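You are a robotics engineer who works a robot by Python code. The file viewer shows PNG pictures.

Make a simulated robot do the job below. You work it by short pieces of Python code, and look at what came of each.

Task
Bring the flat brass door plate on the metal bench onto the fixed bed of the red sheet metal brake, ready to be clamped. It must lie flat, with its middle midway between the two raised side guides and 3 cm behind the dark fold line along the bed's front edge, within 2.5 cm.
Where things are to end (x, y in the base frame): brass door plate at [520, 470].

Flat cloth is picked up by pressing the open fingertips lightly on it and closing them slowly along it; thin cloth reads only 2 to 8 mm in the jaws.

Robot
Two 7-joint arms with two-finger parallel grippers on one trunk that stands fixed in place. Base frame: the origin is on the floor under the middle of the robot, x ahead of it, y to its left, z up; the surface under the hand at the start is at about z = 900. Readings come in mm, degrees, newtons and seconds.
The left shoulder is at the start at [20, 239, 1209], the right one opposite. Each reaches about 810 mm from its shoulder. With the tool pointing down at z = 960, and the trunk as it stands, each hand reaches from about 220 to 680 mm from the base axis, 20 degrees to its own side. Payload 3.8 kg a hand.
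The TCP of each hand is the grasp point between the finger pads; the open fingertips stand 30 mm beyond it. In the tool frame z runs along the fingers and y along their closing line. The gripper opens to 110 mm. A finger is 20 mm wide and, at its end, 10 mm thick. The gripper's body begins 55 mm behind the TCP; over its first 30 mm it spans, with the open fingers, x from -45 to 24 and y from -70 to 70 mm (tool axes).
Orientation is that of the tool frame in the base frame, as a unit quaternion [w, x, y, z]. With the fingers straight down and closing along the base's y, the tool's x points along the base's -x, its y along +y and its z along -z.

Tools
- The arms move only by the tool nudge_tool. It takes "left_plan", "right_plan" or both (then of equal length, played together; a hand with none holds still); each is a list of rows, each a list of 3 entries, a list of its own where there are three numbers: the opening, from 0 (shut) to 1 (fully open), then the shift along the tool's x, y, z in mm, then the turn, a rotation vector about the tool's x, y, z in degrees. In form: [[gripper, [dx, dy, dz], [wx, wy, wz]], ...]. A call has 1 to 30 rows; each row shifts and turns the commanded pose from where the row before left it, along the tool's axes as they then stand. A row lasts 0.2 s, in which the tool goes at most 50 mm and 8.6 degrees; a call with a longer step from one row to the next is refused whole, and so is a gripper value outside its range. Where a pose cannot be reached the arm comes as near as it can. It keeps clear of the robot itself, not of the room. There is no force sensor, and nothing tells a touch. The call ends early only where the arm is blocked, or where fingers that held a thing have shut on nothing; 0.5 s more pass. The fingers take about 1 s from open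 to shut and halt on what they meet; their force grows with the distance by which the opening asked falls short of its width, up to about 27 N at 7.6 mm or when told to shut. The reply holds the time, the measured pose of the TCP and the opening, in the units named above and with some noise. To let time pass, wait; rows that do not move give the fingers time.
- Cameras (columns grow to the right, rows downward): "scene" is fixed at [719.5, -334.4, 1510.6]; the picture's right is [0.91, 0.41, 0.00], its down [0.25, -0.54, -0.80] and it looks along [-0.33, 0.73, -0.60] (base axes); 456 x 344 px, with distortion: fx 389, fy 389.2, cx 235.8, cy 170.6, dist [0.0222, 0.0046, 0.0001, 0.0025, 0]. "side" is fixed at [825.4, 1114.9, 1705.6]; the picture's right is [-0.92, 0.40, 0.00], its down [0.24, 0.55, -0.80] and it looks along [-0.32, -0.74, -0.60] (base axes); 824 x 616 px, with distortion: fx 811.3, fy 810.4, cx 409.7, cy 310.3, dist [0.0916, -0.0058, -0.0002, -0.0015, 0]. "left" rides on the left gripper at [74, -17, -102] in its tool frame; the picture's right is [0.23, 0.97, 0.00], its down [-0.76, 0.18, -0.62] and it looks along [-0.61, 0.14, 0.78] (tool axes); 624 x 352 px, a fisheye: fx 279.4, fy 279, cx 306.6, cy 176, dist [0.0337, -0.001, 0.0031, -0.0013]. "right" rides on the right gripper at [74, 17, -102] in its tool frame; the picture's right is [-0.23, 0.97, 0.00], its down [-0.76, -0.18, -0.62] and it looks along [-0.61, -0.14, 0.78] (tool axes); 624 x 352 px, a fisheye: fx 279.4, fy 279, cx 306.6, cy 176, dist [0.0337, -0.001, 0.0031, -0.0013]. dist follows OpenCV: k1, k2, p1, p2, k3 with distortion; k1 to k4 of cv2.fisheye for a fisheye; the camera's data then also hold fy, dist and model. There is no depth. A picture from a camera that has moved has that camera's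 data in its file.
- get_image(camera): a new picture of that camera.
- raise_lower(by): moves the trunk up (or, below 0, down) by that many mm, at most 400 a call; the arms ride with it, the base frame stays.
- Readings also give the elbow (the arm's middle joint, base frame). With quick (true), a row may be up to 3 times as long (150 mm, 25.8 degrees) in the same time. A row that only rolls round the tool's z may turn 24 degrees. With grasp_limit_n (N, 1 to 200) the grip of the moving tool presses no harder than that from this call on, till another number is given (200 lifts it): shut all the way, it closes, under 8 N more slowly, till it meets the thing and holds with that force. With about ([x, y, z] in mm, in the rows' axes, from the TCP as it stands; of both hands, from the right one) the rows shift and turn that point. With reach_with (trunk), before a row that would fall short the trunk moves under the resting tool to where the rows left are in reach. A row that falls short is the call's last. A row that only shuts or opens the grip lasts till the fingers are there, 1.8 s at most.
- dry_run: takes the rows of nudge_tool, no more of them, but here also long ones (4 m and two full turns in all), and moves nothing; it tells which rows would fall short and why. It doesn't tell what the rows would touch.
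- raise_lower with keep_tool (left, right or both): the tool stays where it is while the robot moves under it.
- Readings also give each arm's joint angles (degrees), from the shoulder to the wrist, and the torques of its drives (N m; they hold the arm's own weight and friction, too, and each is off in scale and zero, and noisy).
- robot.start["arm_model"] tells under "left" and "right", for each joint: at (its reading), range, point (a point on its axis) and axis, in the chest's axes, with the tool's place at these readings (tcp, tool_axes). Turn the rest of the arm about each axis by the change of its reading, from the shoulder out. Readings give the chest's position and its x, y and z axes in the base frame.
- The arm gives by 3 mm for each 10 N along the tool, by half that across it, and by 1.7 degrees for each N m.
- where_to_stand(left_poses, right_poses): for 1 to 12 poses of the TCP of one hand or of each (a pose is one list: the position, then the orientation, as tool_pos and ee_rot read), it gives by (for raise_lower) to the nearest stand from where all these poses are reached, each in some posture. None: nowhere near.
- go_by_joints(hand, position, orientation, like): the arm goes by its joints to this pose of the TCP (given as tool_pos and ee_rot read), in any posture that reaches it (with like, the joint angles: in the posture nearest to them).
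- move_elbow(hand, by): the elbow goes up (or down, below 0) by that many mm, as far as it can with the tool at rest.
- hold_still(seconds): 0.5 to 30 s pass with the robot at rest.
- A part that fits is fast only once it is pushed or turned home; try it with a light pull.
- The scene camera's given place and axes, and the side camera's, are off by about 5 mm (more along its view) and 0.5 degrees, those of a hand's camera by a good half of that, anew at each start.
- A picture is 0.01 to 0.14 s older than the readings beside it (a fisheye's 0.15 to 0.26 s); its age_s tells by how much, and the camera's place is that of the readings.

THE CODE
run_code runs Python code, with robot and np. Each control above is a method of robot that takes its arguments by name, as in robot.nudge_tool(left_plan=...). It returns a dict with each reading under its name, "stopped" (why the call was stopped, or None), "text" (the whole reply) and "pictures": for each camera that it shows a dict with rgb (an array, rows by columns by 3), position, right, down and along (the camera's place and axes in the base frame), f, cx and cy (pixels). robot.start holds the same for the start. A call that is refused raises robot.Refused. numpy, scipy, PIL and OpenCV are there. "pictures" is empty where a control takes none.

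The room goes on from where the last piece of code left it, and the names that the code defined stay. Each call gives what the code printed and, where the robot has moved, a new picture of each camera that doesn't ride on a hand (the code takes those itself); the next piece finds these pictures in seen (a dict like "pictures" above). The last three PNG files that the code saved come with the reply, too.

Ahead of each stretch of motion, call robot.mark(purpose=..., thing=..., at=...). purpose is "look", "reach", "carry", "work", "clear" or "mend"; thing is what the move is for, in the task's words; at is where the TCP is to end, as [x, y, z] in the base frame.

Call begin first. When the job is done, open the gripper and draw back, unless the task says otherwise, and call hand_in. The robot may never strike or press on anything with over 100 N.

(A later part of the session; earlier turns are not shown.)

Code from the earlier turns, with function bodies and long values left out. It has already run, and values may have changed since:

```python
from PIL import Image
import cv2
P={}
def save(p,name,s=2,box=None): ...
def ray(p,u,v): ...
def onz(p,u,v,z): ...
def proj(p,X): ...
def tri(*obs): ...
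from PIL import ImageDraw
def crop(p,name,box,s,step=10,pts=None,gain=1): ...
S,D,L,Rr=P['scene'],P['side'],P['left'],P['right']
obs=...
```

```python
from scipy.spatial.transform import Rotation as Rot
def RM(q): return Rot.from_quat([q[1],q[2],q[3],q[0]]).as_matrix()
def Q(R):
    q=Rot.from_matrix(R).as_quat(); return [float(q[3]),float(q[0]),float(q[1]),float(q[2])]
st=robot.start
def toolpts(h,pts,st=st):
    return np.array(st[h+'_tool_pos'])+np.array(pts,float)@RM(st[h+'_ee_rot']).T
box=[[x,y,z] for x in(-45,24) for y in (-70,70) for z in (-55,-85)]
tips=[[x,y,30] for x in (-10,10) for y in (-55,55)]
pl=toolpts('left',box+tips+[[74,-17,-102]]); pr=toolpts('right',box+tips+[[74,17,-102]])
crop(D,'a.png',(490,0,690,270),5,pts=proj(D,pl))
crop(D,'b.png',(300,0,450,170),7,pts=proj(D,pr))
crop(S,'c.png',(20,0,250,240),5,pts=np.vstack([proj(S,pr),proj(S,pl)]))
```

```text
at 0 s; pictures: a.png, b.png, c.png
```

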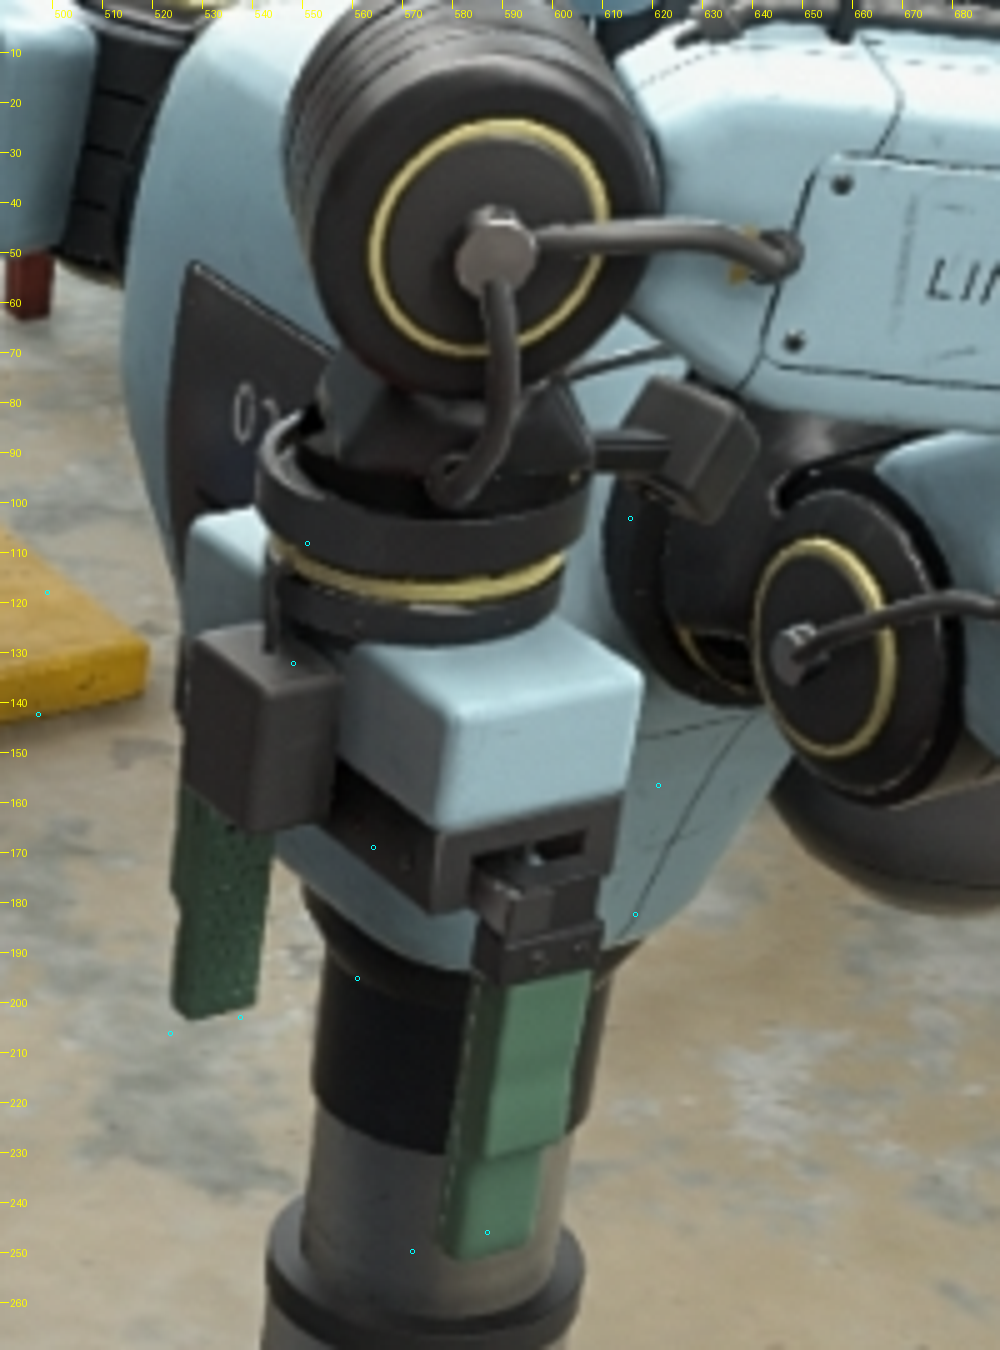

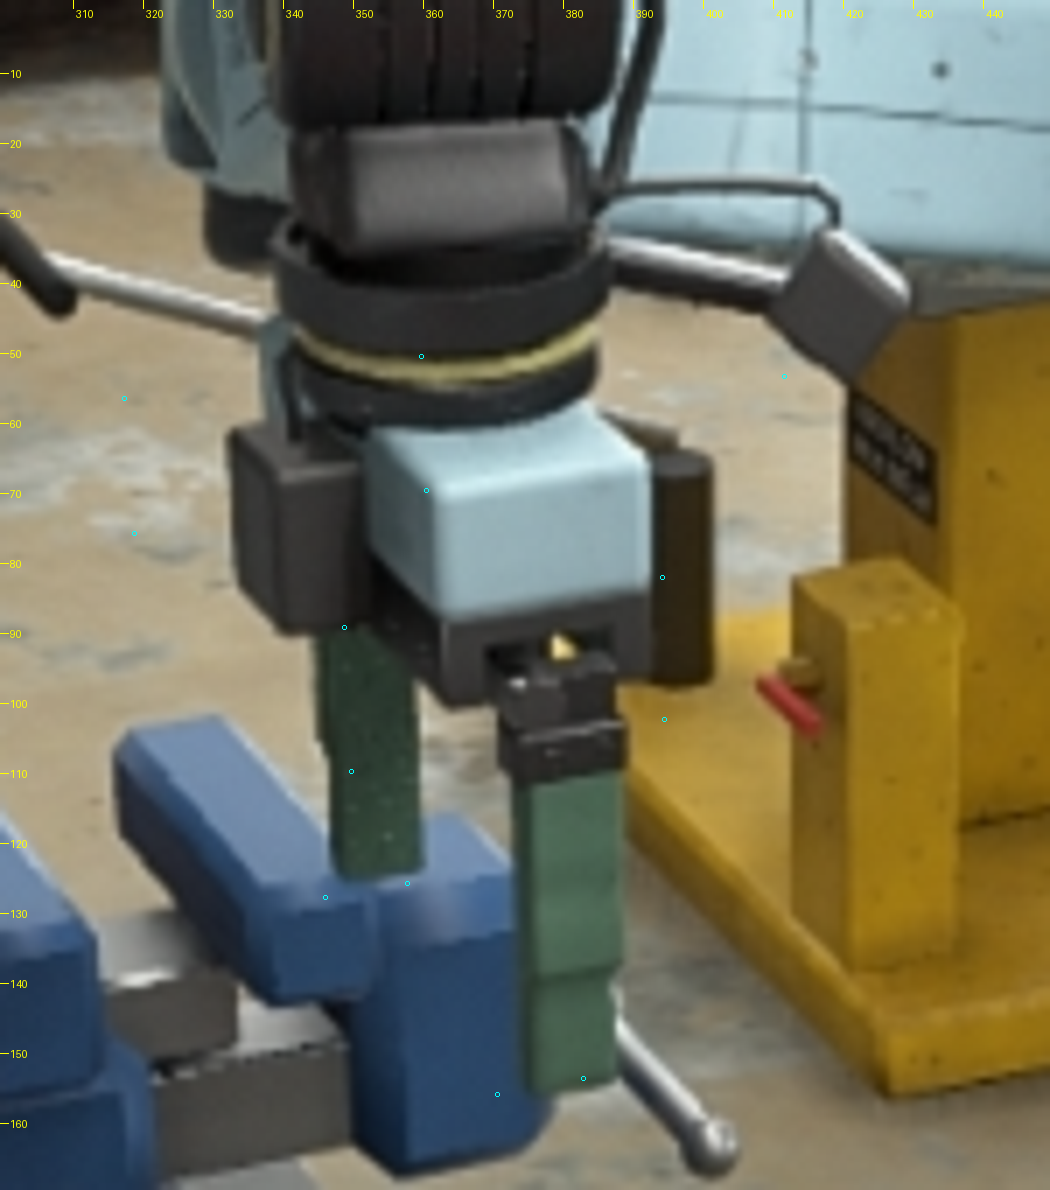

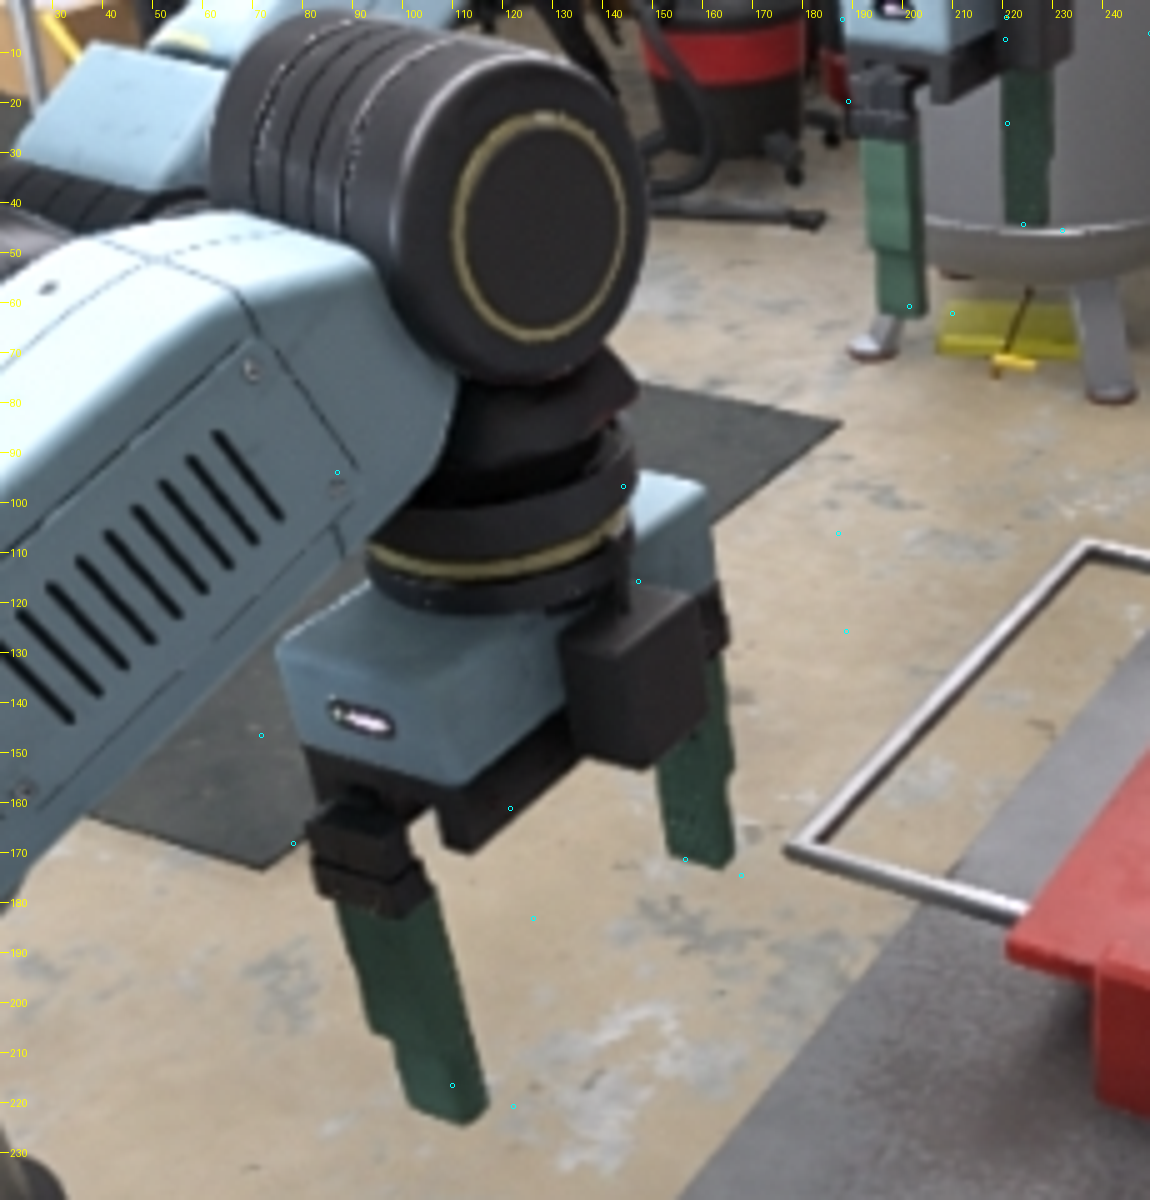

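```python
from scipy.optimize import least_squares
cams={'S':S,'D':D,'L':L,'R':Rr}
name={id(v):k for k,v in cams.items()}
O={k:[(name[id(p)],u,v) for p,u,v in o] for k,o in obs.items()}
O.pop('h1');O.pop('cm0');O.pop('cm1')
O['sc0a']=[('S',264.6,284.8),('D',297.3,325.6),('R',394.0,129.2)]
O['sc0b']=[('S',295.3,296.0),('R',396.1,158.8)]
O['chip1']=[('S',252.9,315.5),('D',286.3,307.6),('R',355.0,135.3)]
O['chip2']=[('S',318.3,284.0),('D',250.2,361.9),('R',421.3,165.3)]
# known fingertip points (tip-edge middles)
Kn=[('D',toolpts('left',[[0,-55,30]])[0],533.5,202.2),
('D',toolpts('left',[[0,64,30]])[0],588.5,250),
('D',toolpts('right',[[0,-55,30]])[0],354,124.7),
('D',toolpts('right',[[0,64,30]])[0],381.5,155.2),
('S',toolpts('right',[[0,55,30]])[0],158.5,172.3),
('S',toolpts('right',[[0,-64,30]])[0],107.5,222.7),
('S',toolpts('left',[[0,55,30]])[0],224.5,44.6),
('S',toolpts('left',[[0,-64,30]])[0],199.5,63)]
def adj(p,x):
    q=dict(p);R=Rot.from_rotvec(np.radians(x[3:])).as_matrix()
    q['position']=np.array(p['position'])+x[:3]
    for k in('right','down','along'): q[k]=R@np.array(p[k])
    return q
keys=list(O)
X0=np.array([tri(*[(cams[c],u,v) for c,u,v in O[k]])[0] for k in keys])
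def res(x,show=False):
    C={c:adj(cams[c],x[6*i:6*i+6]) for i,c in enumerate('SDLR')}
    X=x[24:].reshape(-1,3);r=[]
    for i,c in enumerate('SDLR'):
        s=1 if c in 'SD' else .55
        r+=list(x[6*i:6*i+3]/(4*s))+list(x[6*i+3:6*i+6]/(.35*s))
    for k,Xk in zip(keys,X):
        for c,u,v in O[k]:
            e=proj(C[c],Xk)[0]-[u,v]; r+=list(e/.6)
        if show: print(k,Xk.round(1))
    for c,Xk,u,v in Kn:
        e=proj(C[c],Xk)[0]-[u,v]; r+=list(e/.9)
        if show: print(c,e.round(1))
    return C if show else np.array(r)
sol=least_squares(res,np.r_[np.zeros(24),X0.ravel()],loss='soft_l1')
print(sol.x[:24].reshape(4,6).round(2),sol.cost)
C=res(sol.x,True)
print('guide bottom near',onz(C['S'],238.7,219.3,900),onz(C['S'],315,243.3,900))
print('guide top', tri((C['S'],239.5,192.5),(C['R'],507,64)), tri((C['S'],321,210.5),(C['D'],285,354)))
print('guide far top', tri((C['S'],298.5,105),(C['D'],559,557),(C['L'],444,168)))
for z in (955,):
  print('fold',[onz(C['S'],*p,z).round(1) for p in [(252.5,189.5),(256.7,190),(300,115),(303,116.5)]])
  print('fold',[onz(C['D'],*p,z).round(1) for p in [(526,559),(535,556.5),(393,349.5),(398.5,347)]])
  print('fold',[onz(C['L'],*p,z).round(1) for p in [(210,121),(300,137.5),(390,156.5)]])
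```

```text
[[ 3.28 -1.25  0.75 -0.06  0.02 -0.43]
 [ 0.04 -2.81 -4.01  0.03  0.02  0.15]
 [ 1.6   0.69  0.08 -0.   -0.09  0.04]
 [ 4.52  1.91 -0.38  0.05 -0.08 -0.01]] 8.503882985870282
pl00 [586.   48.1 906.3]
pl10 [645.8  48.5 906.8]
pl11 [645.5 208.1 906.7]
leaf0 [415.5 270.7 957.9]
leaf1 [415.9 667.3 957.3]
tip0 [ 554.7  279.9 1082.5]
tip1 [ 554.7  658.9 1082.3]
cb0 [604.4 280.9 995.3]
ct0 [ 627.5  280.6 1007.5]
ct1 [ 627.6  659.3 1007.9]
ball [ 712.6  320.  1160.7]
sc0a [586.9 100.7 907.5]
sc0b [645.6 101.5 907.3]
chip1 [588.5  37.7 900.8]
chip2 [676.6 150.1 900.2]
D [0.3 0.3]
D [-1.  -0.1]
D [ 0.3 -0.2]
D [-0.1 -0.1]
S [0.1 0.1]
S [ 0.7 -0.1]
S [-0.3  0.2]
S [ 0.3 -0.2]
guide bottom near [469.73424305 249.0342447  900.        ] [644.71260098 248.05653795 900.        ]
guide top (array([471.9, 246.3, 980.3]), [1.0, 1.0]) (array([644.8, 255.5, 986.4]), [0.5, 0.5])
guide far top (array([471.1, 685.3, 982.2]), [1.6, 2.0, 2.8])
fold [array([482.5, 296.9, 955. ]), array([491.7, 299. , 955. ]), array([481.1, 674.4, 955. ]), array([491.8, 669.1, 955. ])]
fold [array([493.2, 656. , 955. ]), array([482.6, 656.9, 955. ]), array([491.5, 269.4, 955. ]), array([482. , 267.3, 955. ])]
fold [array([489.9, 291.2, 955. ]), array([489.3, 438.4, 955. ]), array([488.9, 596.3, 955. ])]
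at 0 s; pictures: none, as the robot has not moved
```

```python
def ori(az,t):
    # az: direction (deg) of tool +x (camera side) in base; body leans t deg toward that side
    a=np.radians(az);t=np.radians(t)
    h=np.array([np.cos(a),np.sin(a),0]);up=np.array([0,0,1.])
    z=-(up*np.cos(t)+h*np.sin(t)); x=h*np.cos(t)-up*np.sin(t)
    return np.c_[x,np.cross(z,x),z]
def rows_from(p0,R0,poses):
    rows=[];p=np.array(p0,float);R=R0
    for g,p1,R1 in poses:
        d=R.T@(np.array(p1)-p); w=np.degrees(Rot.from_matrix(R.T@R1).as_rotvec())
        rows.append([float(g),[float(v) for v in d],[float(v) for v in w]]);p=np.array(p1,float);R=R1
    return rows
p0=np.array(st['left_tool_pos']);R0=RM(st['left_ee_rot'])
for az in (90,270):
  for t in (10,15):
    Rg=ori(az,t); pg=np.array([616,128,903])-Rg[:,2]*30
    Rp=ori(180,t); pp=np.array([520,470,960])-Rp[:,2]*30
    r=robot.dry_run(left_plan=rows_from(p0,R0,[(1,pg+[0,0,110],Rg),(1,pg,Rg),(1,pg+[0,0,100],Rg),(1,[430,200,1030],Rp),(1,[430,470,1030],Rp),(1,pp,Rp)]))
    print(az,t,r['text'])
    print(robot.where_to_stand(left_poses=[list(map(float,pg))+Q(Rg),list(map(float,pp))+Q(Rp)])['text'])
```

```text
90 10 left hand would fall short: row 1, 2, 3, 4 (row 1: joint 1, 2 at its end (1 is at the shoulder); short by 117.0 mm and 23.0 degrees; another posture of the arm reaches the last pose; with reach_with the robot looks for a place from which the rows are in reach)
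by: None
90 15 left hand would fall short: row 1, 2, 3, 4 (row 1: joint 1, 2 at its end (1 is at the shoulder); short by 106.0 mm and 22.0 degrees; another posture of the arm reaches the last pose; with reach_with the robot looks for a place from which the rows are in reach)
by: None
270 10 left hand would fall short: row 1, 2, 3, 4 (row 1: joint 1, 2 at its end (1 is at the shoulder); short by 153.0 mm and 31.0 degrees; another posture of the arm reaches the last pose; with reach_with the robot looks for a place from which the rows are in reach)
by: None
270 15 left hand would fall short: row 1, 2, 3, 4 (row 1: joint 1, 2 at its end (1 is at the shoulder); short by 160.0 mm and 32.0 degrees; another posture of the arm reaches the last pose; with reach_with the robot looks for a place from which the rows are in reach)
by: None
at 0 s; pictures: scene, side
```

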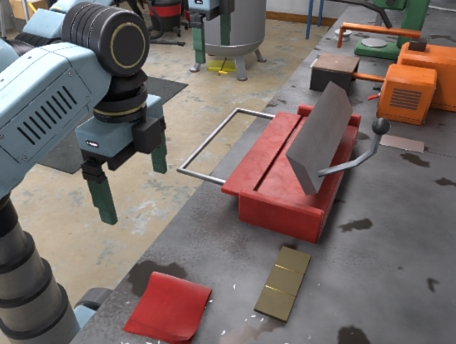

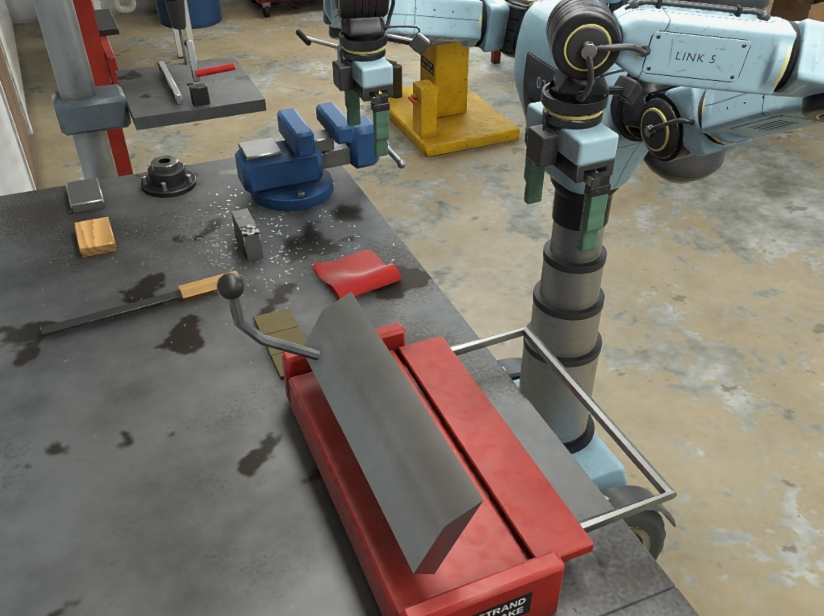

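```python
AM=st['arm_model']
def fk(h,q,chest=np.array([0.8,-0.5,1209.2])):
    m=AM[h];R=np.eye(3);t=np.zeros(3);pts=[]
    for i in range(7):
        a=np.array(m['axis'][i]);a=a/np.linalg.norm(a);p=np.array(m['point'][i])
        pts.append(R@p+t+chest)
        Ri=Rot.from_rotvec(a*np.radians(q[i]-m['at'][i])).as_matrix()
        t=t+R@(p-Ri@p);R=R@Ri
    return R@np.array(m['tcp'])+t+chest,R@np.array(m['tool_axes']).T,np.array(pts)
def ik(h,p,R,q0,chest=np.array([0.8,-0.5,1209.2]),w=0.002):
    rg=np.array(AM[h]['range'])
    def f(q):
        a,b,_=fk(h,q,chest)
        return np.r_[a-p,300*Rot.from_matrix(b.T@R).as_rotvec(),w*(q-q0)]
    s=least_squares(f,np.clip(q0,rg[:,0]+.1,rg[:,1]-.1),bounds=(rg[:,0],rg[:,1]))
    return s.x,np.linalg.norm(s.fun[:6])
ql=np.array(st['left_joint angles'])
for j4 in (2,10,20,30,40):
    q=ql.copy();q[3]=j4;pts=fk('left',q)[2];print(j4,np.linalg.norm(pts[5]-pts[1]))
for az in (90,270):
  for t in (0,10,15,20):
    Rg=ori(az,t); pg=np.array([616,128,903])-Rg[:,2]*30
    print(az,t,'stand',robot.where_to_stand(left_poses=[list(map(float,pg))+Q(Rg)])['text'],'| right',robot.where_to_stand(right_poses=[list(map(float,pg))+Q(Rg)])['text'])
    for dz in (0,-90):
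        ch=np.array([0.8,-0.5,1209.2+dz])
        q,e=ik('left',pg,Rg,np.array([90,10,70,40,90,-80,0.]),ch)
        print('  ',dz,q.round(0),round(e,2),fk('left',q,ch)[2][3].round())
for t in (10,15,20):
    Rp=ori(180,t); pp=np.array([520,470,960])-Rp[:,2]*30
    print(t,robot.where_to_stand(left_poses=[list(map(float,pp))+Q(Rp)])['text'])
```

```text
2 621.0274990610862
10 622.8849823182742
20 620.9464418217988
30 614.2896549368098
40 602.9655326258178
90 0 stand by: None | right by: None
   0 [ 68.  -3. -27.  33.  24. -98. -73.] 0.0 [ 328.  206. 1111.]
   -90 [  74.   -2.  -30.   38.   30. -108.  -70.] 0.0 [ 338.  215. 1057.]
90 10 stand by: None | right by: None
   0 [ 65.   0. -23.  38.  31. -97. -75.] 0.0 [ 324.  227. 1096.]
   -90 [  72.    2.  -25.   42.   36. -107.  -71.] 0.0 [ 335.  235. 1042.]
90 15 stand by: None | right by: None
   0 [ 64.   1. -20.  39.  34. -97. -76.] 0.0 [ 322.  235. 1091.]
   -90 [  70.    3.  -22.   44.   38. -107.  -71.] 0.0 [ 334.  242. 1036.]
90 20 stand by: None | right by: None
   0 [ 63.   2. -17.  39.  36. -96. -78.] 0.0 [ 320.  242. 1086.]
   -90 [  69.    4.  -19.   45.   41. -106.  -72.] 0.0 [ 332.  249. 1029.]
270 0 stand by: None | right by: None
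   0 [ 66. -10.  -2.  33.  -3. -99. 100.] 0.0 [ 322.  179. 1106.]
   -90 [  72.  -11.   -2.   38.   -2. -110.  100.] 0.0 [ 331.  179. 1048.]
270 10 stand by: None | right by: None
   0 [ 71. -12. -10.  22.  -4. -96. 104.] 0.0 [ 327.  165. 1133.]
   -90 [  75.  -12.   -9.   31.   -5. -108.  103.] 0.0 [ 332.  166. 1066.]
270 15 stand by: None | right by: None
   0 [ 76. -16.  -0.  11. -18. -91. 106.] 2.05 [ 329.  152. 1161.]
   -90 [  78.  -13.  -12.   25.   -5. -107.  104.] 0.0 [ 332.  157. 1080.]
270 20 stand by: None | right by: None
   0 [ 75. -18.   8.  11. -32. -91. 106.] 7.14 [ 326.  143. 1158.]
   -90 [  84.  -17.   -2.   11.  -20. -100.  105.] 0.54 [ 330.  142. 1114.]
10 by: 0.0
15 by: 0.0
20 by: 0.0
at 0 s; pictures: scene, side
```

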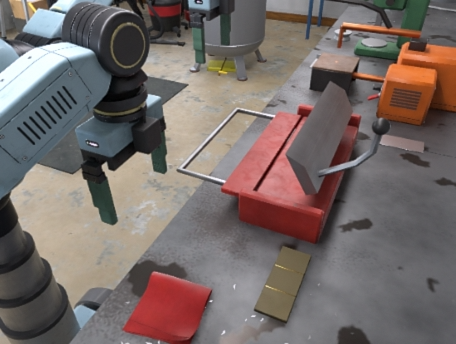

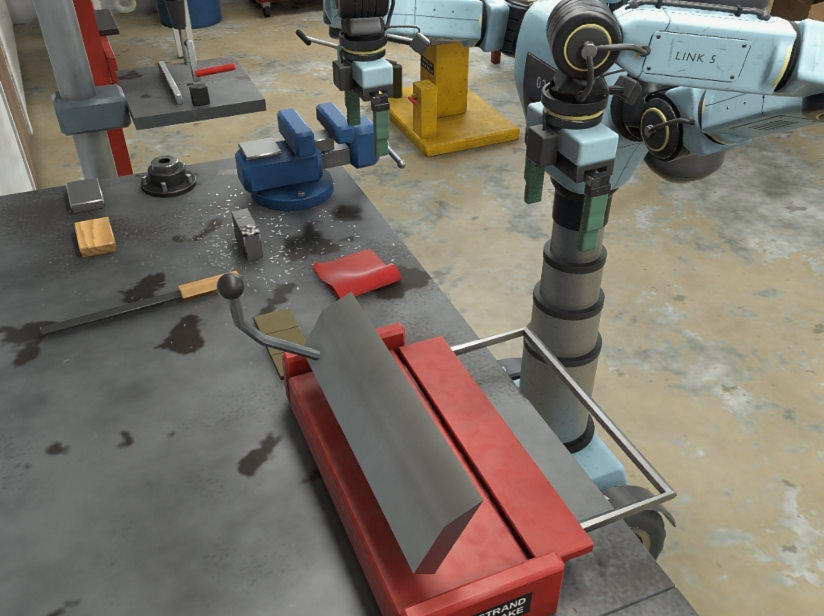

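```python
for t in (15,30):
  Rg=ori(90,t)
  for x in (540,560,580,590,600,610,616):
    pg=np.array([x,128,903])-Rg[:,2]*30
    r=robot.where_to_stand(left_poses=[list(map(float,pg))+Q(Rg)])
    w=pg-Rg[:,2]*190
    print(t,x,r['text'],np.linalg.norm((w-[20.8,238.3,1209])[:2]).round(),np.linalg.norm(w-[20.8,238.3,1209]).round())
Rg=ori(90,15); pg=np.array([616,125,903])-Rg[:,2]*30
for way in ([(1,pg,Rg)],
  [(1,[480,400,1180],ori(170,5)),(1,[500,250,1130],ori(140,10)),(1,[560,140,1080],ori(100,15)),(1,pg+[0,0,60],Rg),(1,pg,Rg)],
  [(1,[360,380,1060],ori(170,5)),(1,[420,200,1060],ori(140,10)),(1,[540,120,1020],ori(100,15)),(1,pg+[0,0,60],Rg),(1,pg,Rg)]):
    r=robot.dry_run(left_plan=rows_from(p0,R0,way));print(r)
```

```text
15 540 by: -100.0 522.0 530.0
15 560 by: -100.0 542.0 550.0
15 580 by: -100.0 562.0 569.0
15 590 by: -100.0 572.0 579.0
15 600 by: -100.0 582.0 589.0
15 610 by: None 592.0 599.0
15 616 by: None 598.0 605.0
30 540 by: -100.0 519.0 532.0
30 560 by: -100.0 539.0 551.0
30 580 by: -100.0 559.0 571.0
30 590 by: -100.0 569.0 581.0
30 600 by: -100.0 579.0 591.0
30 610 by: -100.0 589.0 600.0
30 616 by: None 595.0 606.0
{'stopped': None, 'text': 'left hand would fall short: row 1 (row 1: joint 1, 2 at its end (1 is at the shoulder); short by 143.0 mm and 26.0 degrees; another posture of the arm reaches the last pose; with reach_with the robot looks for a place from which the rows are in reach)', 'left hand would fall short': 'row 1 (row 1: joint 1, 2 at its end (1 is at the shoulder); short by 143.0 mm and 26.0 degrees; another posture of the arm reaches the last pose; with reach_with the robot looks for a place from which the rows are in reach)', 'pictures': {}}
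{'stopped': None, 'text': 'left hand would fall short: row 3, 4, 5 (row 3: joint 1, 2 at its end (1 is at the shoulder); short by 41.0 mm and 12.0 degrees; another posture of the arm reaches the last pose; with reach_with the robot looks for a place from which the rows are in reach)', 'left hand would fall short': 'row 3, 4, 5 (row 3: joint 1, 2 at its end (1 is at the shoulder); short by 41.0 mm and 12.0 degrees; another posture of the arm reaches the last pose; with reach_with the robot looks for a place from which the rows are in reach)', 'pictures': {}}
{'stopped': None, 'text': 'left hand would fall short: row 3, 4, 5 (row 3: joint 1, 2 at its end (1 is at the shoulder); short by 50.0 mm and 13.0 degrees; another posture of the arm reaches the last pose; with reach_with the robot looks for a place from which the rows are in reach)', 'left hand would fall short': 'row 3, 4, 5 (row 3: joint 1, 2 at its end (1 is at the shoulder); short by 50.0 mm and 13.0 degrees; another posture of the arm reaches the last pose; with reach_with the robot looks for a place from which the rows are in reach)', 'pictures': {}}
at 0 s; pictures: scene, side
```

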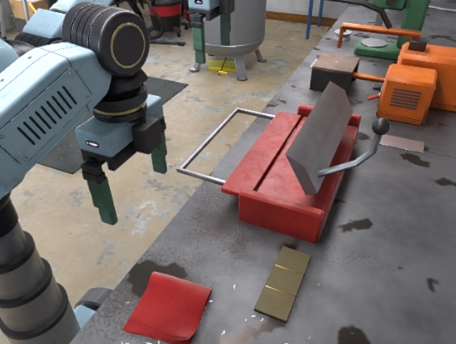

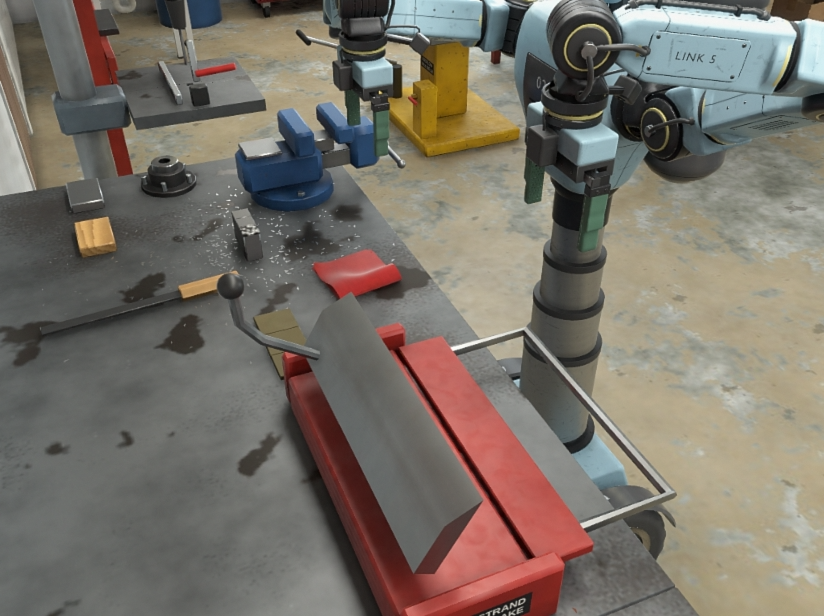

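```python
from scipy.spatial import cKDTree
def boxpts(a,b,s=5):
    g=[np.linspace(a[i],b[i],max(2,int((b[i]-a[i])/s)+1)) for i in range(3)]
    return np.stack(np.meshgrid(*g),-1).reshape(-1,3)
def seg(a,b,s=4):
    a=np.array(a,float);b=np.array(b,float);return np.linspace(a,b,int(np.linalg.norm(b-a)/s)+2)
prof=np.vstack([seg(a,b) for a,b in [((554,1083),(603,996)),((603,996),(628,1008)),((628,1008),(595,1065)),((595,1065),(554,1083))]])
clamp=np.array([[x,y,z] for x,z in prof for y in np.arange(279,661,4)])
ENV={'clamp':clamp,'guide':np.vstack([boxpts((469,246,900),(648,268,987)),boxpts((469,670,900),(648,692,987))]),
 'bed':boxpts((415,268,953),(645,670,957)),
 'lever':np.vstack([seg((610,320,1040),(690,320,1100)),seg((690,320,1100),(712,320,1160)),boxpts((697,305,1145),(728,336,1177))]),
 'bow':np.vstack([seg((290,300,958),(290,640,958)),seg((290,300,958),(415,300,958)),seg((290,640,958),(415,640,958))]),
 'rhand':np.vstack([boxpts((398,-75,1154),(446,66,1290),8),boxpts((320,-50,1240),(468,55,1420),8)])}
TR={k:cKDTree(v) for k,v in ENV.items()}
def handpts(w):
    return {'fing':np.vstack([boxpts((-10,w/2,-55),(10,w/2+12,30)),boxpts((-10,-w/2-12,-55),(10,-w/2,30))]),
     'body':np.vstack([boxpts((-24,-70,-105),(24,70,-55),7),boxpts((-46,-22,-105),(-24,22,-60),6),boxpts((-38,-38,-150),(38,38,-100),8)]),
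     'cam':boxpts((68,-37,-134),(103,-3,-98),6)}
def clear(p,R,w,pts=None,extra=None):
    out={}
    H=handpts(w)
    if extra is not None: H['plate']=extra
    for n,h in H.items():
        W=p+h@R.T
        d={k:t.query(W)[0].min() for k,t in TR.items()};k=min(d,key=d.get);out[n]=(k,int(d[k]))
    if pts is not None:
        W=np.vstack([seg(pts[1],pts[3],10),seg(pts[3],pts[4],10),seg(pts[4],pts[5],10)])
        d={k:t.query(W)[0].min()-55 for k,t in TR.items()};k=min(d,key=d.get);out['arm']=(k,int(d[k]))
    return out
Rg=ori(90,15); pg=np.array([616,122,904])-Rg[:,2]*30
for q3 in (-20,20,50,80):
    q,e=ik('left',pg,Rg,np.array([70,5,q3,40,10-q3,-95,-75.]))
    print('grasp',q.round(),round(e,2),fk('left',q)[2][3].round(),clear(pg,Rg,85,fk('left',q)[2]))
pre=np.array([600,125,1020.])
for q3 in (-80,-50,-20,20):
    q,e=ik('left',pre,Rg,np.array([80,5,q3,50,10-q3,-95,-75.]))
    print('pre',q.round(),round(e,2),fk('left',q)[2][3].round())
    for s in np.linspace(0,1,11):
        p,R,pts=fk('left',ql+(q-ql)*s);print('   ',p.round(),R[:,2].round(2),pts[3].round(),clear(p,R,110,pts))
```

```text
grasp [ 64.   0. -20.  38.  33. -97. -76.] 0.0 [ 323.  231. 1092.] {'fing': ('guide', 92), 'body': ('guide', 62), 'cam': ('guide', 14), 'arm': ('clamp', 32)}
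grasp [  63.  -11.   16.   38.   -5. -100.  -88.] 0.0 [ 318.  184. 1093.] {'fing': ('guide', 92), 'body': ('guide', 62), 'cam': ('guide', 14), 'arm': ('clamp', 48)}
grasp [ 68. -19.  45.  38. -33. -97. -98.] 0.0 [ 318.  153. 1113.] {'fing': ('guide', 92), 'body': ('guide', 62), 'cam': ('guide', 14), 'arm': ('rhand', 41)}
grasp [  75.  -23.   70.   38.  -56.  -91. -103.] 0.0 [ 321.  138. 1139.] {'fing': ('guide', 92), 'body': ('guide', 62), 'cam': ('guide', 14), 'arm': ('rhand', 17)}
pre [ 83.  18. -75.  52.  89. -88. -57.] 0.0 [ 335.  310. 1178.]
    [ 336.  413. 1237.] [-0. -0. -1.] [  59.  512. 1377.] {'fing': ('clamp', 242), 'body': ('clamp', 274), 'cam': ('rhand', 324), 'arm': ('rhand', 297)}
    [ 341.  467. 1213.] [ 0.08 -0.15 -0.99] [  39.  540. 1326.] {'fing': ('bow', 218), 'body': ('clamp', 256), 'cam': ('bow', 347), 'arm': ('rhand', 297)}
    [ 351.  503. 1171.] [ 0.14 -0.29 -0.95] [  36.  556. 1269.] {'fing': ('bow', 173), 'body': ('clamp', 220), 'cam': ('bow', 297), 'arm': ('rhand', 297)}
    [ 371.  514. 1119.] [ 0.17 -0.41 -0.9 ] [  51.  561. 1213.] {'fing': ('bed', 113), 'body': ('clamp', 171), 'cam': ('bow', 233), 'arm': ('clamp', 243)}
    [ 402.  498. 1066.] [ 0.17 -0.51 -0.85] [  81.  553. 1164.] {'fing': ('bed', 50), 'body': ('clamp', 118), 'cam': ('bow', 166), 'arm': ('clamp', 178)}
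    [ 441.  458. 1022.] [ 0.13 -0.58 -0.81] [ 123.  534. 1127.] {'fing': ('bed', 4), 'body': ('bed', 66), 'cam': ('bow', 120), 'arm': ('clamp', 110)}
    [483. 399. 991.] [ 0.07 -0.61 -0.79] [ 173.  505. 1106.] {'fing': ('bed', 0), 'body': ('clamp', 27), 'cam': ('bed', 79), 'arm': ('clamp', 47)}
    [522. 329. 977.] [ 0.  -0.6 -0.8] [ 225.  466. 1102.] {'fing': ('bed', 1), 'body': ('clamp', 0), 'cam': ('bed', 56), 'arm': ('clamp', 1)}
    [554. 255. 979.] [-0.05 -0.53 -0.84] [ 272.  419. 1114.] {'fing': ('clamp', 0), 'body': ('clamp', 0), 'cam': ('clamp', 36), 'arm': ('clamp', 0)}
    [580. 186. 993.] [-0.06 -0.42 -0.91] [ 310.  367. 1141.] {'fing': ('guide', 29), 'body': ('clamp', 12), 'cam': ('clamp', 0), 'arm': ('clamp', 22)}
    [ 600.  125. 1020.] [-0.   -0.26 -0.97] [ 335.  310. 1178.] {'fing': ('guide', 115), 'body': ('clamp', 94), 'cam': ('clamp', 30), 'arm': ('clamp', 71)}
pre [  72.   12.  -46.   52.   64. -101.  -60.] 0.0 [ 332.  285. 1131.]
    [ 336.  413. 1237.] [-0. -0. -1.] [  59.  512. 1377.] {'fing': ('clamp', 242), 'body': ('clamp', 274), 'cam': ('rhand', 324), 'arm': ('rhand', 297)}
    [ 343.  471. 1219.] [ 0.1  -0.11 -0.99] [  41.  541. 1324.] {'fing': ('clamp', 221), 'body': ('clamp', 261), 'cam': ('bow', 352), 'arm': ('rhand', 297)}
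    [ 353.  513. 1182.] [ 0.17 -0.21 -0.96] [  39.  557. 1265.] {'fing': ('bed', 189), 'body': ('clamp', 229), 'cam': ('bow', 306), 'arm': ('rhand', 297)}
    [ 371.  533. 1132.] [ 0.2  -0.31 -0.93] [  53.  560. 1206.] {'fing': ('bed', 131), 'body': ('clamp', 183), 'cam': ('bow', 245), 'arm': ('bow', 259)}
    [ 400.  527. 1079.] [ 0.21 -0.39 -0.9 ] [  82.  551. 1154.] {'fing': ('bed', 68), 'body': ('clamp', 129), 'cam': ('bow', 181), 'arm': ('bow', 193)}
    [ 439.  495. 1031.] [ 0.18 -0.46 -0.87] [ 122.  530. 1112.] {'fing': ('bed', 19), 'body': ('clamp', 76), 'cam': ('bow', 130), 'arm': ('clamp', 132)}
    [482. 441. 995.] [ 0.13 -0.51 -0.85] [ 170.  497. 1085.] {'fing': ('bed', 1), 'body': ('clamp', 32), 'cam': ('bed', 91), 'arm': ('clamp', 66)}
    [524. 370. 977.] [ 0.07 -0.51 -0.86] [ 220.  455. 1074.] {'fing': ('bed', 0), 'body': ('clamp', 0), 'cam': ('bed', 63), 'arm': ('clamp', 15)}
    [560. 290. 976.] [ 0.01 -0.47 -0.88] [ 267.  403. 1079.] {'fing': ('clamp', 0), 'body': ('clamp', 0), 'cam': ('clamp', 36), 'arm': ('clamp', 1)}
    [586. 206. 992.] [-0.02 -0.39 -0.92] [ 306.  346. 1099.] {'fing': ('guide', 10), 'body': ('clamp', 1), 'cam': ('clamp', 0), 'arm': ('clamp', 14)}
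    [ 600.  125. 1020.] [-0.   -0.26 -0.97] [ 332.  285. 1131.] {'fing': ('guide', 115), 'body': ('clamp', 94), 'cam': ('clamp', 30), 'arm': ('clamp', 59)}
pre [  66.    2.  -19.   52.   36. -110.  -69.] 0.0 [ 326.  239. 1102.]
    [ 336.  413. 1237.] [-0. -0. -1.] [  59.  512. 1377.] {'fing': ('clamp', 242), 'body': ('clamp', 274), 'cam': ('rhand', 324), 'arm': ('rhand', 297)}
    [ 346.  475. 1225.] [ 0.13 -0.08 -0.99] [  42.  542. 1319.] {'fing': ('clamp', 221), 'body': ('clamp', 266), 'cam': ('bow', 355), 'arm': ('rhand', 297)}
    [ 356.  525. 1192.] [ 0.21 -0.15 -0.97] [  42.  558. 1256.] {'fing': ('clamp', 191), 'body': ('clamp', 239), 'cam': ('bow', 311), 'arm': ('rhand', 297)}
    [ 374.  553. 1144.] [ 0.26 -0.22 -0.94] [  56.  560. 1193.] {'fing': ('bow', 144), 'body': ('clamp', 193), 'cam': ('bow', 252), 'arm': ('bow', 256)}
    [ 402.  555. 1089.] [ 0.28 -0.29 -0.92] [  86.  547. 1136.] {'fing': ('bed', 85), 'body': ('clamp', 137), 'cam': ('bow', 187), 'arm': ('bow', 188)}
    [ 440.  530. 1036.] [ 0.26 -0.36 -0.9 ] [ 127.  520. 1090.] {'fing': ('bed', 32), 'body': ('clamp', 81), 'cam': ('bow', 133), 'arm': ('bow', 122)}
    [485. 478. 996.] [ 0.21 -0.41 -0.89] [ 175.  481. 1060.] {'fing': ('bed', 0), 'body': ('clamp', 34), 'cam': ('bed', 94), 'arm': ('bow', 69)}
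    [529. 405. 973.] [ 0.14 -0.44 -0.89] [ 224.  431. 1047.] {'fing': ('bed', 0), 'body': ('clamp', 0), 'cam': ('bed', 62), 'arm': ('clamp', 23)}
    [567. 317. 971.] [ 0.07 -0.42 -0.9 ] [ 270.  372. 1051.] {'fing': ('clamp', 0), 'body': ('clamp', 0), 'cam': ('clamp', 39), 'arm': ('clamp', 0)}
    [592. 221. 988.] [ 0.02 -0.37 -0.93] [ 305.  307. 1070.] {'fing': ('guide', 1), 'body': ('clamp', 0), 'cam': ('clamp', 1), 'arm': ('clamp', 5)}
    [ 600.  125. 1020.] [-0.   -0.26 -0.97] [ 326.  239. 1102.] {'fing': ('guide', 115), 'body': ('clamp', 94), 'cam': ('clamp', 30), 'arm': ('clamp', 63)}
pre [  64.  -10.    8.   52.    4. -115.  -82.] 0.0 [ 320.  183. 1099.]
    [ 336.  413. 1237.] [-0. -0. -1.] [  59.  512. 1377.] {'fing': ('clamp', 242), 'body': ('clamp', 274), 'cam': ('rhand', 324), 'arm': ('rhand', 297)}
    [ 350.  481. 1233.] [ 0.17 -0.05 -0.98] [  43.  544. 1314.] {'fing': ('clamp', 220), 'body': ('clamp', 273), 'cam': ('bow', 358), 'arm': ('rhand', 297)}
    [ 362.  540. 1208.] [ 0.3  -0.08 -0.95] [  43.  559. 1245.] {'fing': ('clamp', 192), 'body': ('clamp', 253), 'cam': ('bow', 316), 'arm': ('rhand', 297)}
    [ 379.  579. 1163.] [ 0.37 -0.12 -0.92] [  60.  558. 1176.] {'fing': ('clamp', 153), 'body': ('clamp', 211), 'cam': ('bow', 258), 'arm': ('bow', 250)}
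    [ 406.  591. 1106.] [ 0.4  -0.17 -0.9 ] [  93.  540. 1116.] {'fing': ('guide', 94), 'body': ('clamp', 153), 'cam': ('bow', 192), 'arm': ('bow', 178)}
    [ 445.  572. 1047.] [ 0.39 -0.23 -0.89] [ 137.  506. 1068.] {'fing': ('guide', 44), 'body': ('clamp', 88), 'cam': ('bow', 134), 'arm': ('bow', 108)}
    [491. 521. 999.] [ 0.33 -0.3  -0.89] [ 187.  458. 1038.] {'fing': ('bed', 3), 'body': ('clamp', 37), 'cam': ('bed', 95), 'arm': ('bow', 53)}
    [538. 443. 970.] [ 0.25 -0.36 -0.9 ] [ 236.  398. 1028.] {'fing': ('bed', 0), 'body': ('clamp', 0), 'cam': ('bed', 58), 'arm': ('bow', 24)}
    [576. 345. 965.] [ 0.16 -0.38 -0.91] [ 279.  330. 1037.] {'fing': ('clamp', 0), 'body': ('clamp', 0), 'cam': ('clamp', 45), 'arm': ('clamp', -2)}
    [599. 236. 983.] [ 0.06 -0.35 -0.93] [ 308.  257. 1062.] {'fing': ('guide', 0), 'body': ('clamp', 0), 'cam': ('clamp', 0), 'arm': ('clamp', 1)}
    [ 600.  125. 1020.] [-0.   -0.26 -0.97] [ 320.  183. 1099.] {'fing': ('guide', 115), 'body': ('clamp', 94), 'cam': ('clamp', 30), 'arm': ('rhand', 57)}
at 0 s; pictures: none, as the robot has not moved
```

```python
for mid,az,t in [((430,300,1175),140,15),((460,260,1170),130,15),((480,230,1165),120,15),((500,210,1165),110,15)]:
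  Rm=ori(az,t);mid=np.array(mid,float)
  for seed in ([60,50,-50,95,100,-100,-20.],[80,45,-70,90,100,-100,-20.],[100,45,-90,90,110,-90,-20.]):
    q,e=ik('left',mid,Rm,np.array(seed))
    path=[fk('left',ql+(q-ql)*s) for s in np.linspace(0,1,13)]
    u=(mid-p0)/np.linalg.norm(mid-p0)
    dev=max(np.linalg.norm(p-p0-u*np.clip((p-p0)@u,0,np.linalg.norm(mid-p0))) for p,_,_ in path)
    cl=min((v[1],k,v[0]) for p,R,pts in path for k,v in clear(p,R,110,pts).items())
    print(mid,az,q.round(),round(e,1),'elbow',path[-1][2][3].round(),'dev',round(dev),'zmin',round(min(p[2] for p,_,_ in path)),cl)
```

```text
[ 430.  300. 1175.] 140 [  77.   57.  -45.  108.   92. -110.    9.] 0.0 elbow [ 213.  498. 1187.] dev 90 zmin 1144 (94, 'fing', 'clamp')
[ 430.  300. 1175.] 140 [  90.   62.  -62.  108.   97. -101.    8.] 0.0 elbow [ 195.  511. 1223.] dev 90 zmin 1144 (94, 'fing', 'clamp')
[ 430.  300. 1175.] 140 [109.  64. -87. 108. 103. -92.   6.] 0.0 elbow [ 176.  517. 1265.] dev 92 zmin 1140 (93, 'fing', 'clamp')
[ 460.  260. 1170.] 130 [  79.   49.  -48.  102.   90. -109.    0.] 0.0 elbow [ 248.  468. 1186.] dev 104 zmin 1129 (61, 'fing', 'clamp')
[ 460.  260. 1170.] 130 [  90.   54.  -64.  102.   96. -101.   -0.] 0.0 elbow [ 233.  482. 1222.] dev 102 zmin 1131 (61, 'fing', 'clamp')
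[ 460.  260. 1170.] 130 [108.  56. -88. 102. 104. -90.  -2.] 0.0 elbow [ 214.  490. 1272.] dev 101 zmin 1129 (60, 'fing', 'clamp')
[ 480.  230. 1165.] 120 [  81.   43.  -51.   96.   89. -109.   -9.] 0.0 elbow [ 270.  443. 1187.] dev 115 zmin 1118 (37, 'fing', 'clamp')
[ 480.  230. 1165.] 120 [  90.   48.  -65.   96.   96. -100.  -10.] 0.0 elbow [ 258.  458. 1222.] dev 112 zmin 1120 (38, 'fing', 'clamp')
[ 480.  230. 1165.] 120 [106.  50. -88.  96. 105. -89. -12.] 0.0 elbow [ 241.  467. 1274.] dev 109 zmin 1121 (39, 'fing', 'clamp')
[ 500.  210. 1165.] 110 [  83.   38.  -53.   89.   89. -108.  -21.] 0.0 elbow [ 288.  420. 1192.] dev 126 zmin 1111 (21, 'fing', 'clamp')
[ 500.  210. 1165.] 110 [  91.   42.  -66.   89.   96. -101.  -21.] 0.0 elbow [ 278.  435. 1225.] dev 121 zmin 1113 (20, 'fing', 'clamp')
[ 500.  210. 1165.] 110 [105.  45. -87.  89. 107. -89. -23.] 0.0 elbow [ 262.  444. 1275.] dev 117 zmin 1114 (19, 'fing', 'clamp')
at 0 s; pictures: none, as the robot has not moved
```

```python
robot.mark(purpose='reach',thing='brass door plate',at=[616,130,932])
r=robot.go_by_joints(hand='left',position=[430,300,1175],orientation=Q(ori(140,15)),like=[88,61,-60,108,96,-102,8])
print(r['text'])
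cur=r
pc=np.array(r['left_tool_pos']);Rc=RM(r['left_ee_rot'])
Rp=ori(180,15); pp=np.array([523,470,960])-Rp[:,2]*30
way=[(.9,[510,190,1120],ori(115,15)),(.8,[590,120,1030],ori(93,15)),(.8,pg+[0,-8,45],Rg),(.8,pg,Rg),(.8,pg+[-5,-10,70],Rg),(.8,[540,130,1045],ori(120,15)),(.8,[450,240,1055],ori(165,15)),(.8,[460,440,1040],Rp),(.8,pp,Rp)]
print(robot.dry_run(left_plan=rows_from(pc,Rc,way))['text'])
L1=robot.get_image(camera='left')['pictures']['left'];save(L1,'left.png',2)
```

```text
time_s: 3.5
left_tool_pos: [430.7, 299.2, 1175.1]
left_ee_rot: [0.122, 0.339, 0.932, -0.045]
left_width: 109.9
left_joint angles: [86.9, 60.8, -58.0, 108.0, 96.0, -103.4, 8.0]
left_joint torques: [11.05, 1.66, 6.31, -0.86, -0.04, 0.36, 0.09]
left_elbow: [198.5, 509.8, 1211.3]
right_tool_pos: [422.2, -4.9, 1184.0]
right_ee_rot: [0.0, 0.0, 1.0, -0.001]
right_width: 110.0
right_joint angles: [98.0, 10.5, -70.6, 86.3, -83.0, 111.1, -101.6]
right_joint torques: [16.69, -0.29, 4.53, -0.97, 0.08, 0.12, 0.01]
right_elbow: [337.7, -268.8, 1263.2]
trunk travel left (down, up): [-306.0, 264.0]
chest position: [0.9, 0.7, 1208.5]
chest axes: [[1.0, 0.0, -0.0001], [0.0, 1.0, 0.0], [0.0001, 0.0, 1.0]]
every row is in reach
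at 3 s; pictures: scene, side, left.png
```

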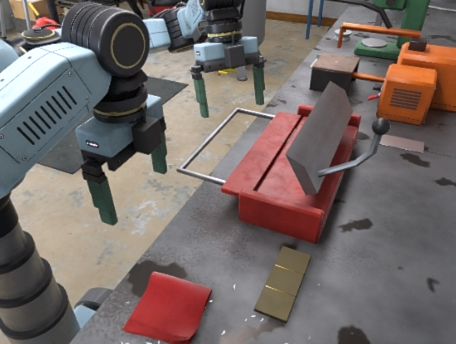

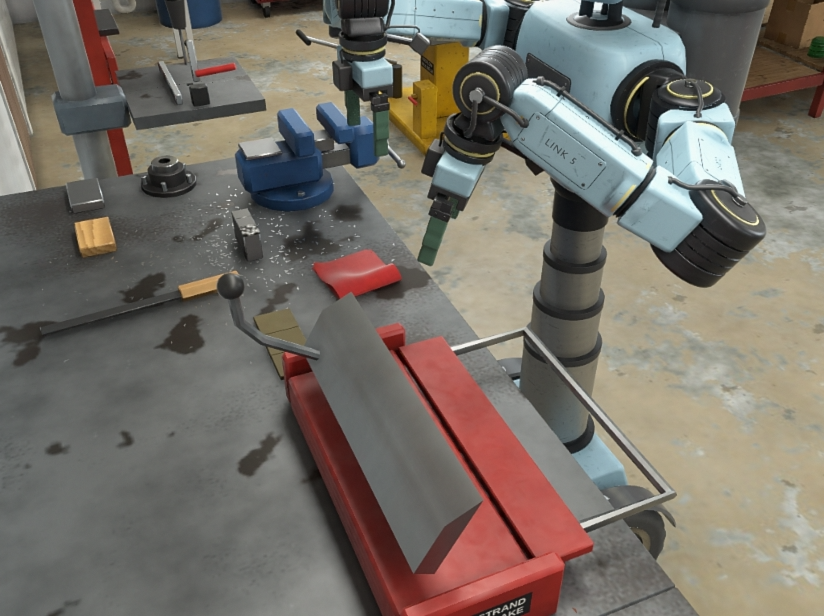

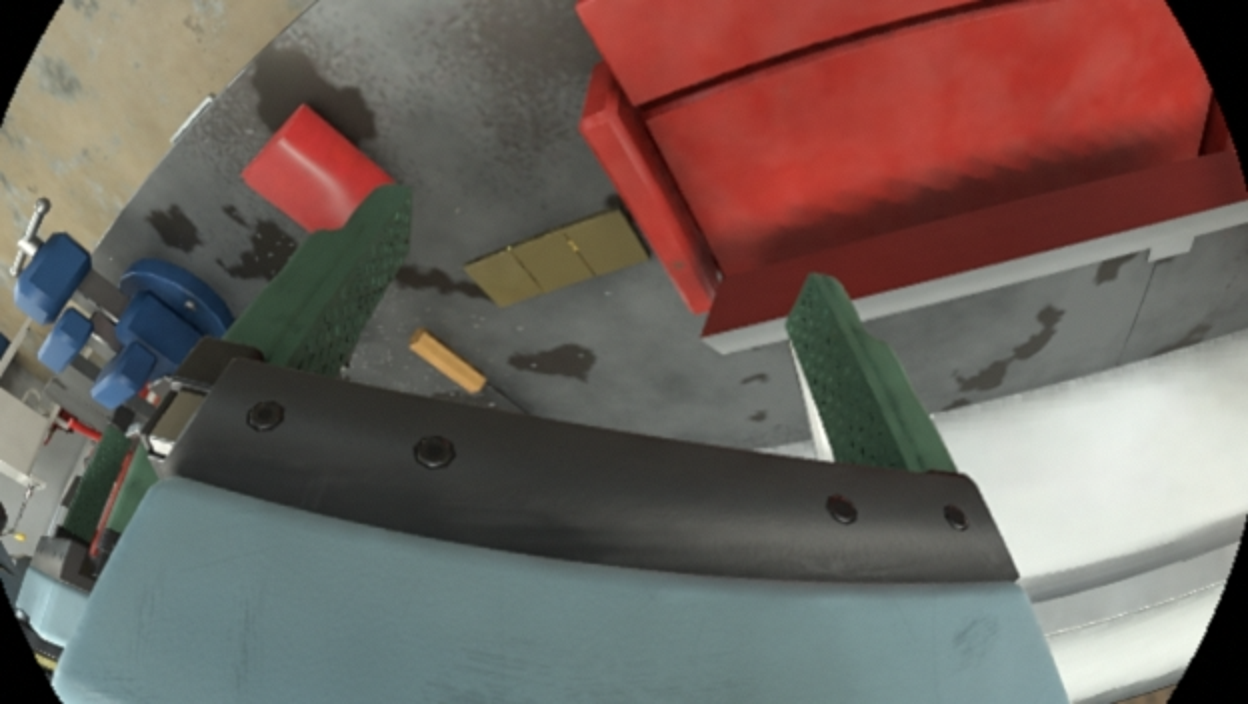

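```python
from scipy.interpolate import PchipInterpolator, CubicSpline
def smooth(way,n,ease=True):
    # way rows: g,x,y,z,az,t
    W=np.array(way,float)
    d=np.r_[0,np.cumsum(np.maximum(np.linalg.norm(np.diff(W[:,1:4],axis=0),axis=1),4*np.abs(np.diff(W[:,4]))))]
    f=PchipInterpolator(d,W)
    s=np.linspace(0,1,n+1)[1:]
    if ease: s=0.35*s+0.65*(3*s**2-2*s**3)
    return [(float(np.clip(w[0],0,1)),w[1:4],ori(w[4],w[5])) for w in f(s*d[-1])]
def check(poses,q,extra=None,w=None):
    for g,p,R in poses:
        q,e=ik('left',p,R,q)
        pts=fk('left',q)[2]
        print(p.round(),q.round(),round(e,1),clear(p,R,w or g*110,pts,extra))
pre=pg+[0,-6,50]
poses=smooth([[1,*pc,140,15],[.95,500,205,1130,118,15],[.85,585,135,1050,95,15],[.8,*pre,90,15]],14)
check(poses,np.array(cur['left_joint angles']))
rows=rows_from(pc,Rc,poses)
print([(round(np.linalg.norm(r[1])),round(np.linalg.norm(r[2]),1)) for r in rows])
print(robot.dry_run(left_plan=rows)['text'])
for q3 in (-50,-70,-90,-110):
    q,e=ik('left',pg,Rg,np.array([80,15,q3,40,10-q3,-85,-70.]))
    print('grasp',q.round(),round(e,2),fk('left',q)[2][3].round(),clear(pg,Rg,85,fk('left',q)[2]))
PL=np.array([[586,48.1,906.5],[645.8,48.5,906.5],[645.5,208.1,906.5],[585.6,208,906.5]])
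crop(L1,'a.png',(210,70,400,200),7,pts=proj(L1,np.vstack([PL,[[554.7,280,1082.5]]])))
```

```text
[ 437.  289. 1172.] [  87.   59.  -58.  107.   95. -103.    7.] 0.0 {'fing': ('clamp', 86), 'body': ('clamp', 161), 'cam': ('clamp', 250), 'arm': ('rhand', 209)}
[ 446.  275. 1167.] [  86.   57.  -59.  106.   95. -102.    5.] 0.0 {'fing': ('clamp', 75), 'body': ('clamp', 152), 'cam': ('clamp', 237), 'arm': ('rhand', 196)}
[ 458.  257. 1160.] [  86.   53.  -60.  104.   94. -101.    2.] 0.0 {'fing': ('clamp', 61), 'body': ('rhand', 138), 'cam': ('clamp', 220), 'arm': ('rhand', 179)}
[ 472.  238. 1150.] [  85.   49.  -61.  101.   92. -100.   -3.] 0.0 {'fing': ('clamp', 46), 'body': ('rhand', 122), 'cam': ('clamp', 199), 'arm': ('rhand', 160)}
[ 489.  218. 1139.] [ 85.  45. -62.  97.  91. -99.  -8.] 0.0 {'fing': ('clamp', 37), 'body': ('clamp', 105), 'cam': ('clamp', 175), 'arm': ('rhand', 141)}
[ 507.  198. 1125.] [ 84.  41. -64.  92.  90. -98. -14.] 0.0 {'fing': ('clamp', 52), 'body': ('clamp', 90), 'cam': ('clamp', 149), 'arm': ('rhand', 126)}
[ 527.  178. 1109.] [ 84.  36. -65.  85.  89. -97. -22.] 0.0 {'fing': ('clamp', 76), 'body': ('rhand', 82), 'cam': ('clamp', 118), 'arm': ('rhand', 116)}
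[ 548.  160. 1091.] [ 83.  31. -67.  78.  88. -95. -31.] 0.0 {'fing': ('rhand', 92), 'body': ('rhand', 77), 'cam': ('clamp', 85), 'arm': ('rhand', 112)}
[ 568.  145. 1072.] [ 83.  26. -68.  69.  87. -94. -40.] 0.0 {'fing': ('rhand', 100), 'body': ('rhand', 83), 'cam': ('clamp', 58), 'arm': ('clamp', 107)}
[ 584.  136. 1052.] [ 82.  22. -69.  62.  86. -92. -47.] 0.0 {'fing': ('guide', 108), 'body': ('rhand', 93), 'cam': ('clamp', 42), 'arm': ('clamp', 90)}
[ 596.  130. 1031.] [ 82.  19. -70.  56.  85. -91. -52.] 0.0 {'fing': ('guide', 110), 'body': ('clamp', 95), 'cam': ('clamp', 30), 'arm': ('clamp', 75)}
[ 605.  126. 1011.] [ 81.  17. -70.  50.  85. -89. -57.] 0.0 {'fing': ('guide', 110), 'body': ('clamp', 92), 'cam': ('clamp', 28), 'arm': ('clamp', 62)}
[612. 124. 995.] [ 80.  14. -71.  45.  84. -87. -61.] 0.0 {'fing': ('guide', 109), 'body': ('clamp', 90), 'cam': ('clamp', 25), 'arm': ('clamp', 53)}
[616. 124. 983.] [ 79.  13. -71.  42.  84. -86. -63.] 0.0 {'fing': ('guide', 107), 'body': ('clamp', 88), 'cam': ('clamp', 23), 'arm': ('clamp', 47)}
[(12, np.float64(2.1)), (18, np.float64(3.1)), (23, np.float64(3.9)), (26, np.float64(4.5)), (28, np.float64(5.0)), (30, np.float64(5.4)), (33, np.float64(6.0)), (33, np.float64(6.0)), (31, np.float64(5.2)), (27, np.float64(3.6)), (24, np.float64(2.3)), (22, np.float64(1.6)), (18, np.float64(0.9)), (12, np.float64(0.4))]
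every row is in reach
grasp [ 70.   9. -51.  38.  64. -89. -69.] 0.0 [ 329.  264. 1115.] {'fing': ('guide', 92), 'body': ('guide', 62), 'cam': ('guide', 14), 'arm': ('clamp', 21)}
grasp [ 75.  12. -70.  38.  81. -83. -67.] 0.0 [ 334.  276. 1135.] {'fing': ('guide', 92), 'body': ('guide', 62), 'cam': ('guide', 14), 'arm': ('clamp', 19)}
grasp [ 81.  13. -88.  38.  99. -76. -67.] 0.0 [ 338.  280. 1158.] {'fing': ('guide', 92), 'body': ('guide', 62), 'cam': ('guide', 14), 'arm': ('clamp', 23)}
grasp [  86.   12. -107.   38.  116.  -70.  -69.] 0.0 [ 341.  277. 1181.] {'fing': ('guide', 92), 'body': ('guide', 62), 'cam': ('guide', 14), 'arm': ('clamp', 29)}
at 3 s; pictures: scene, side, a.png
```

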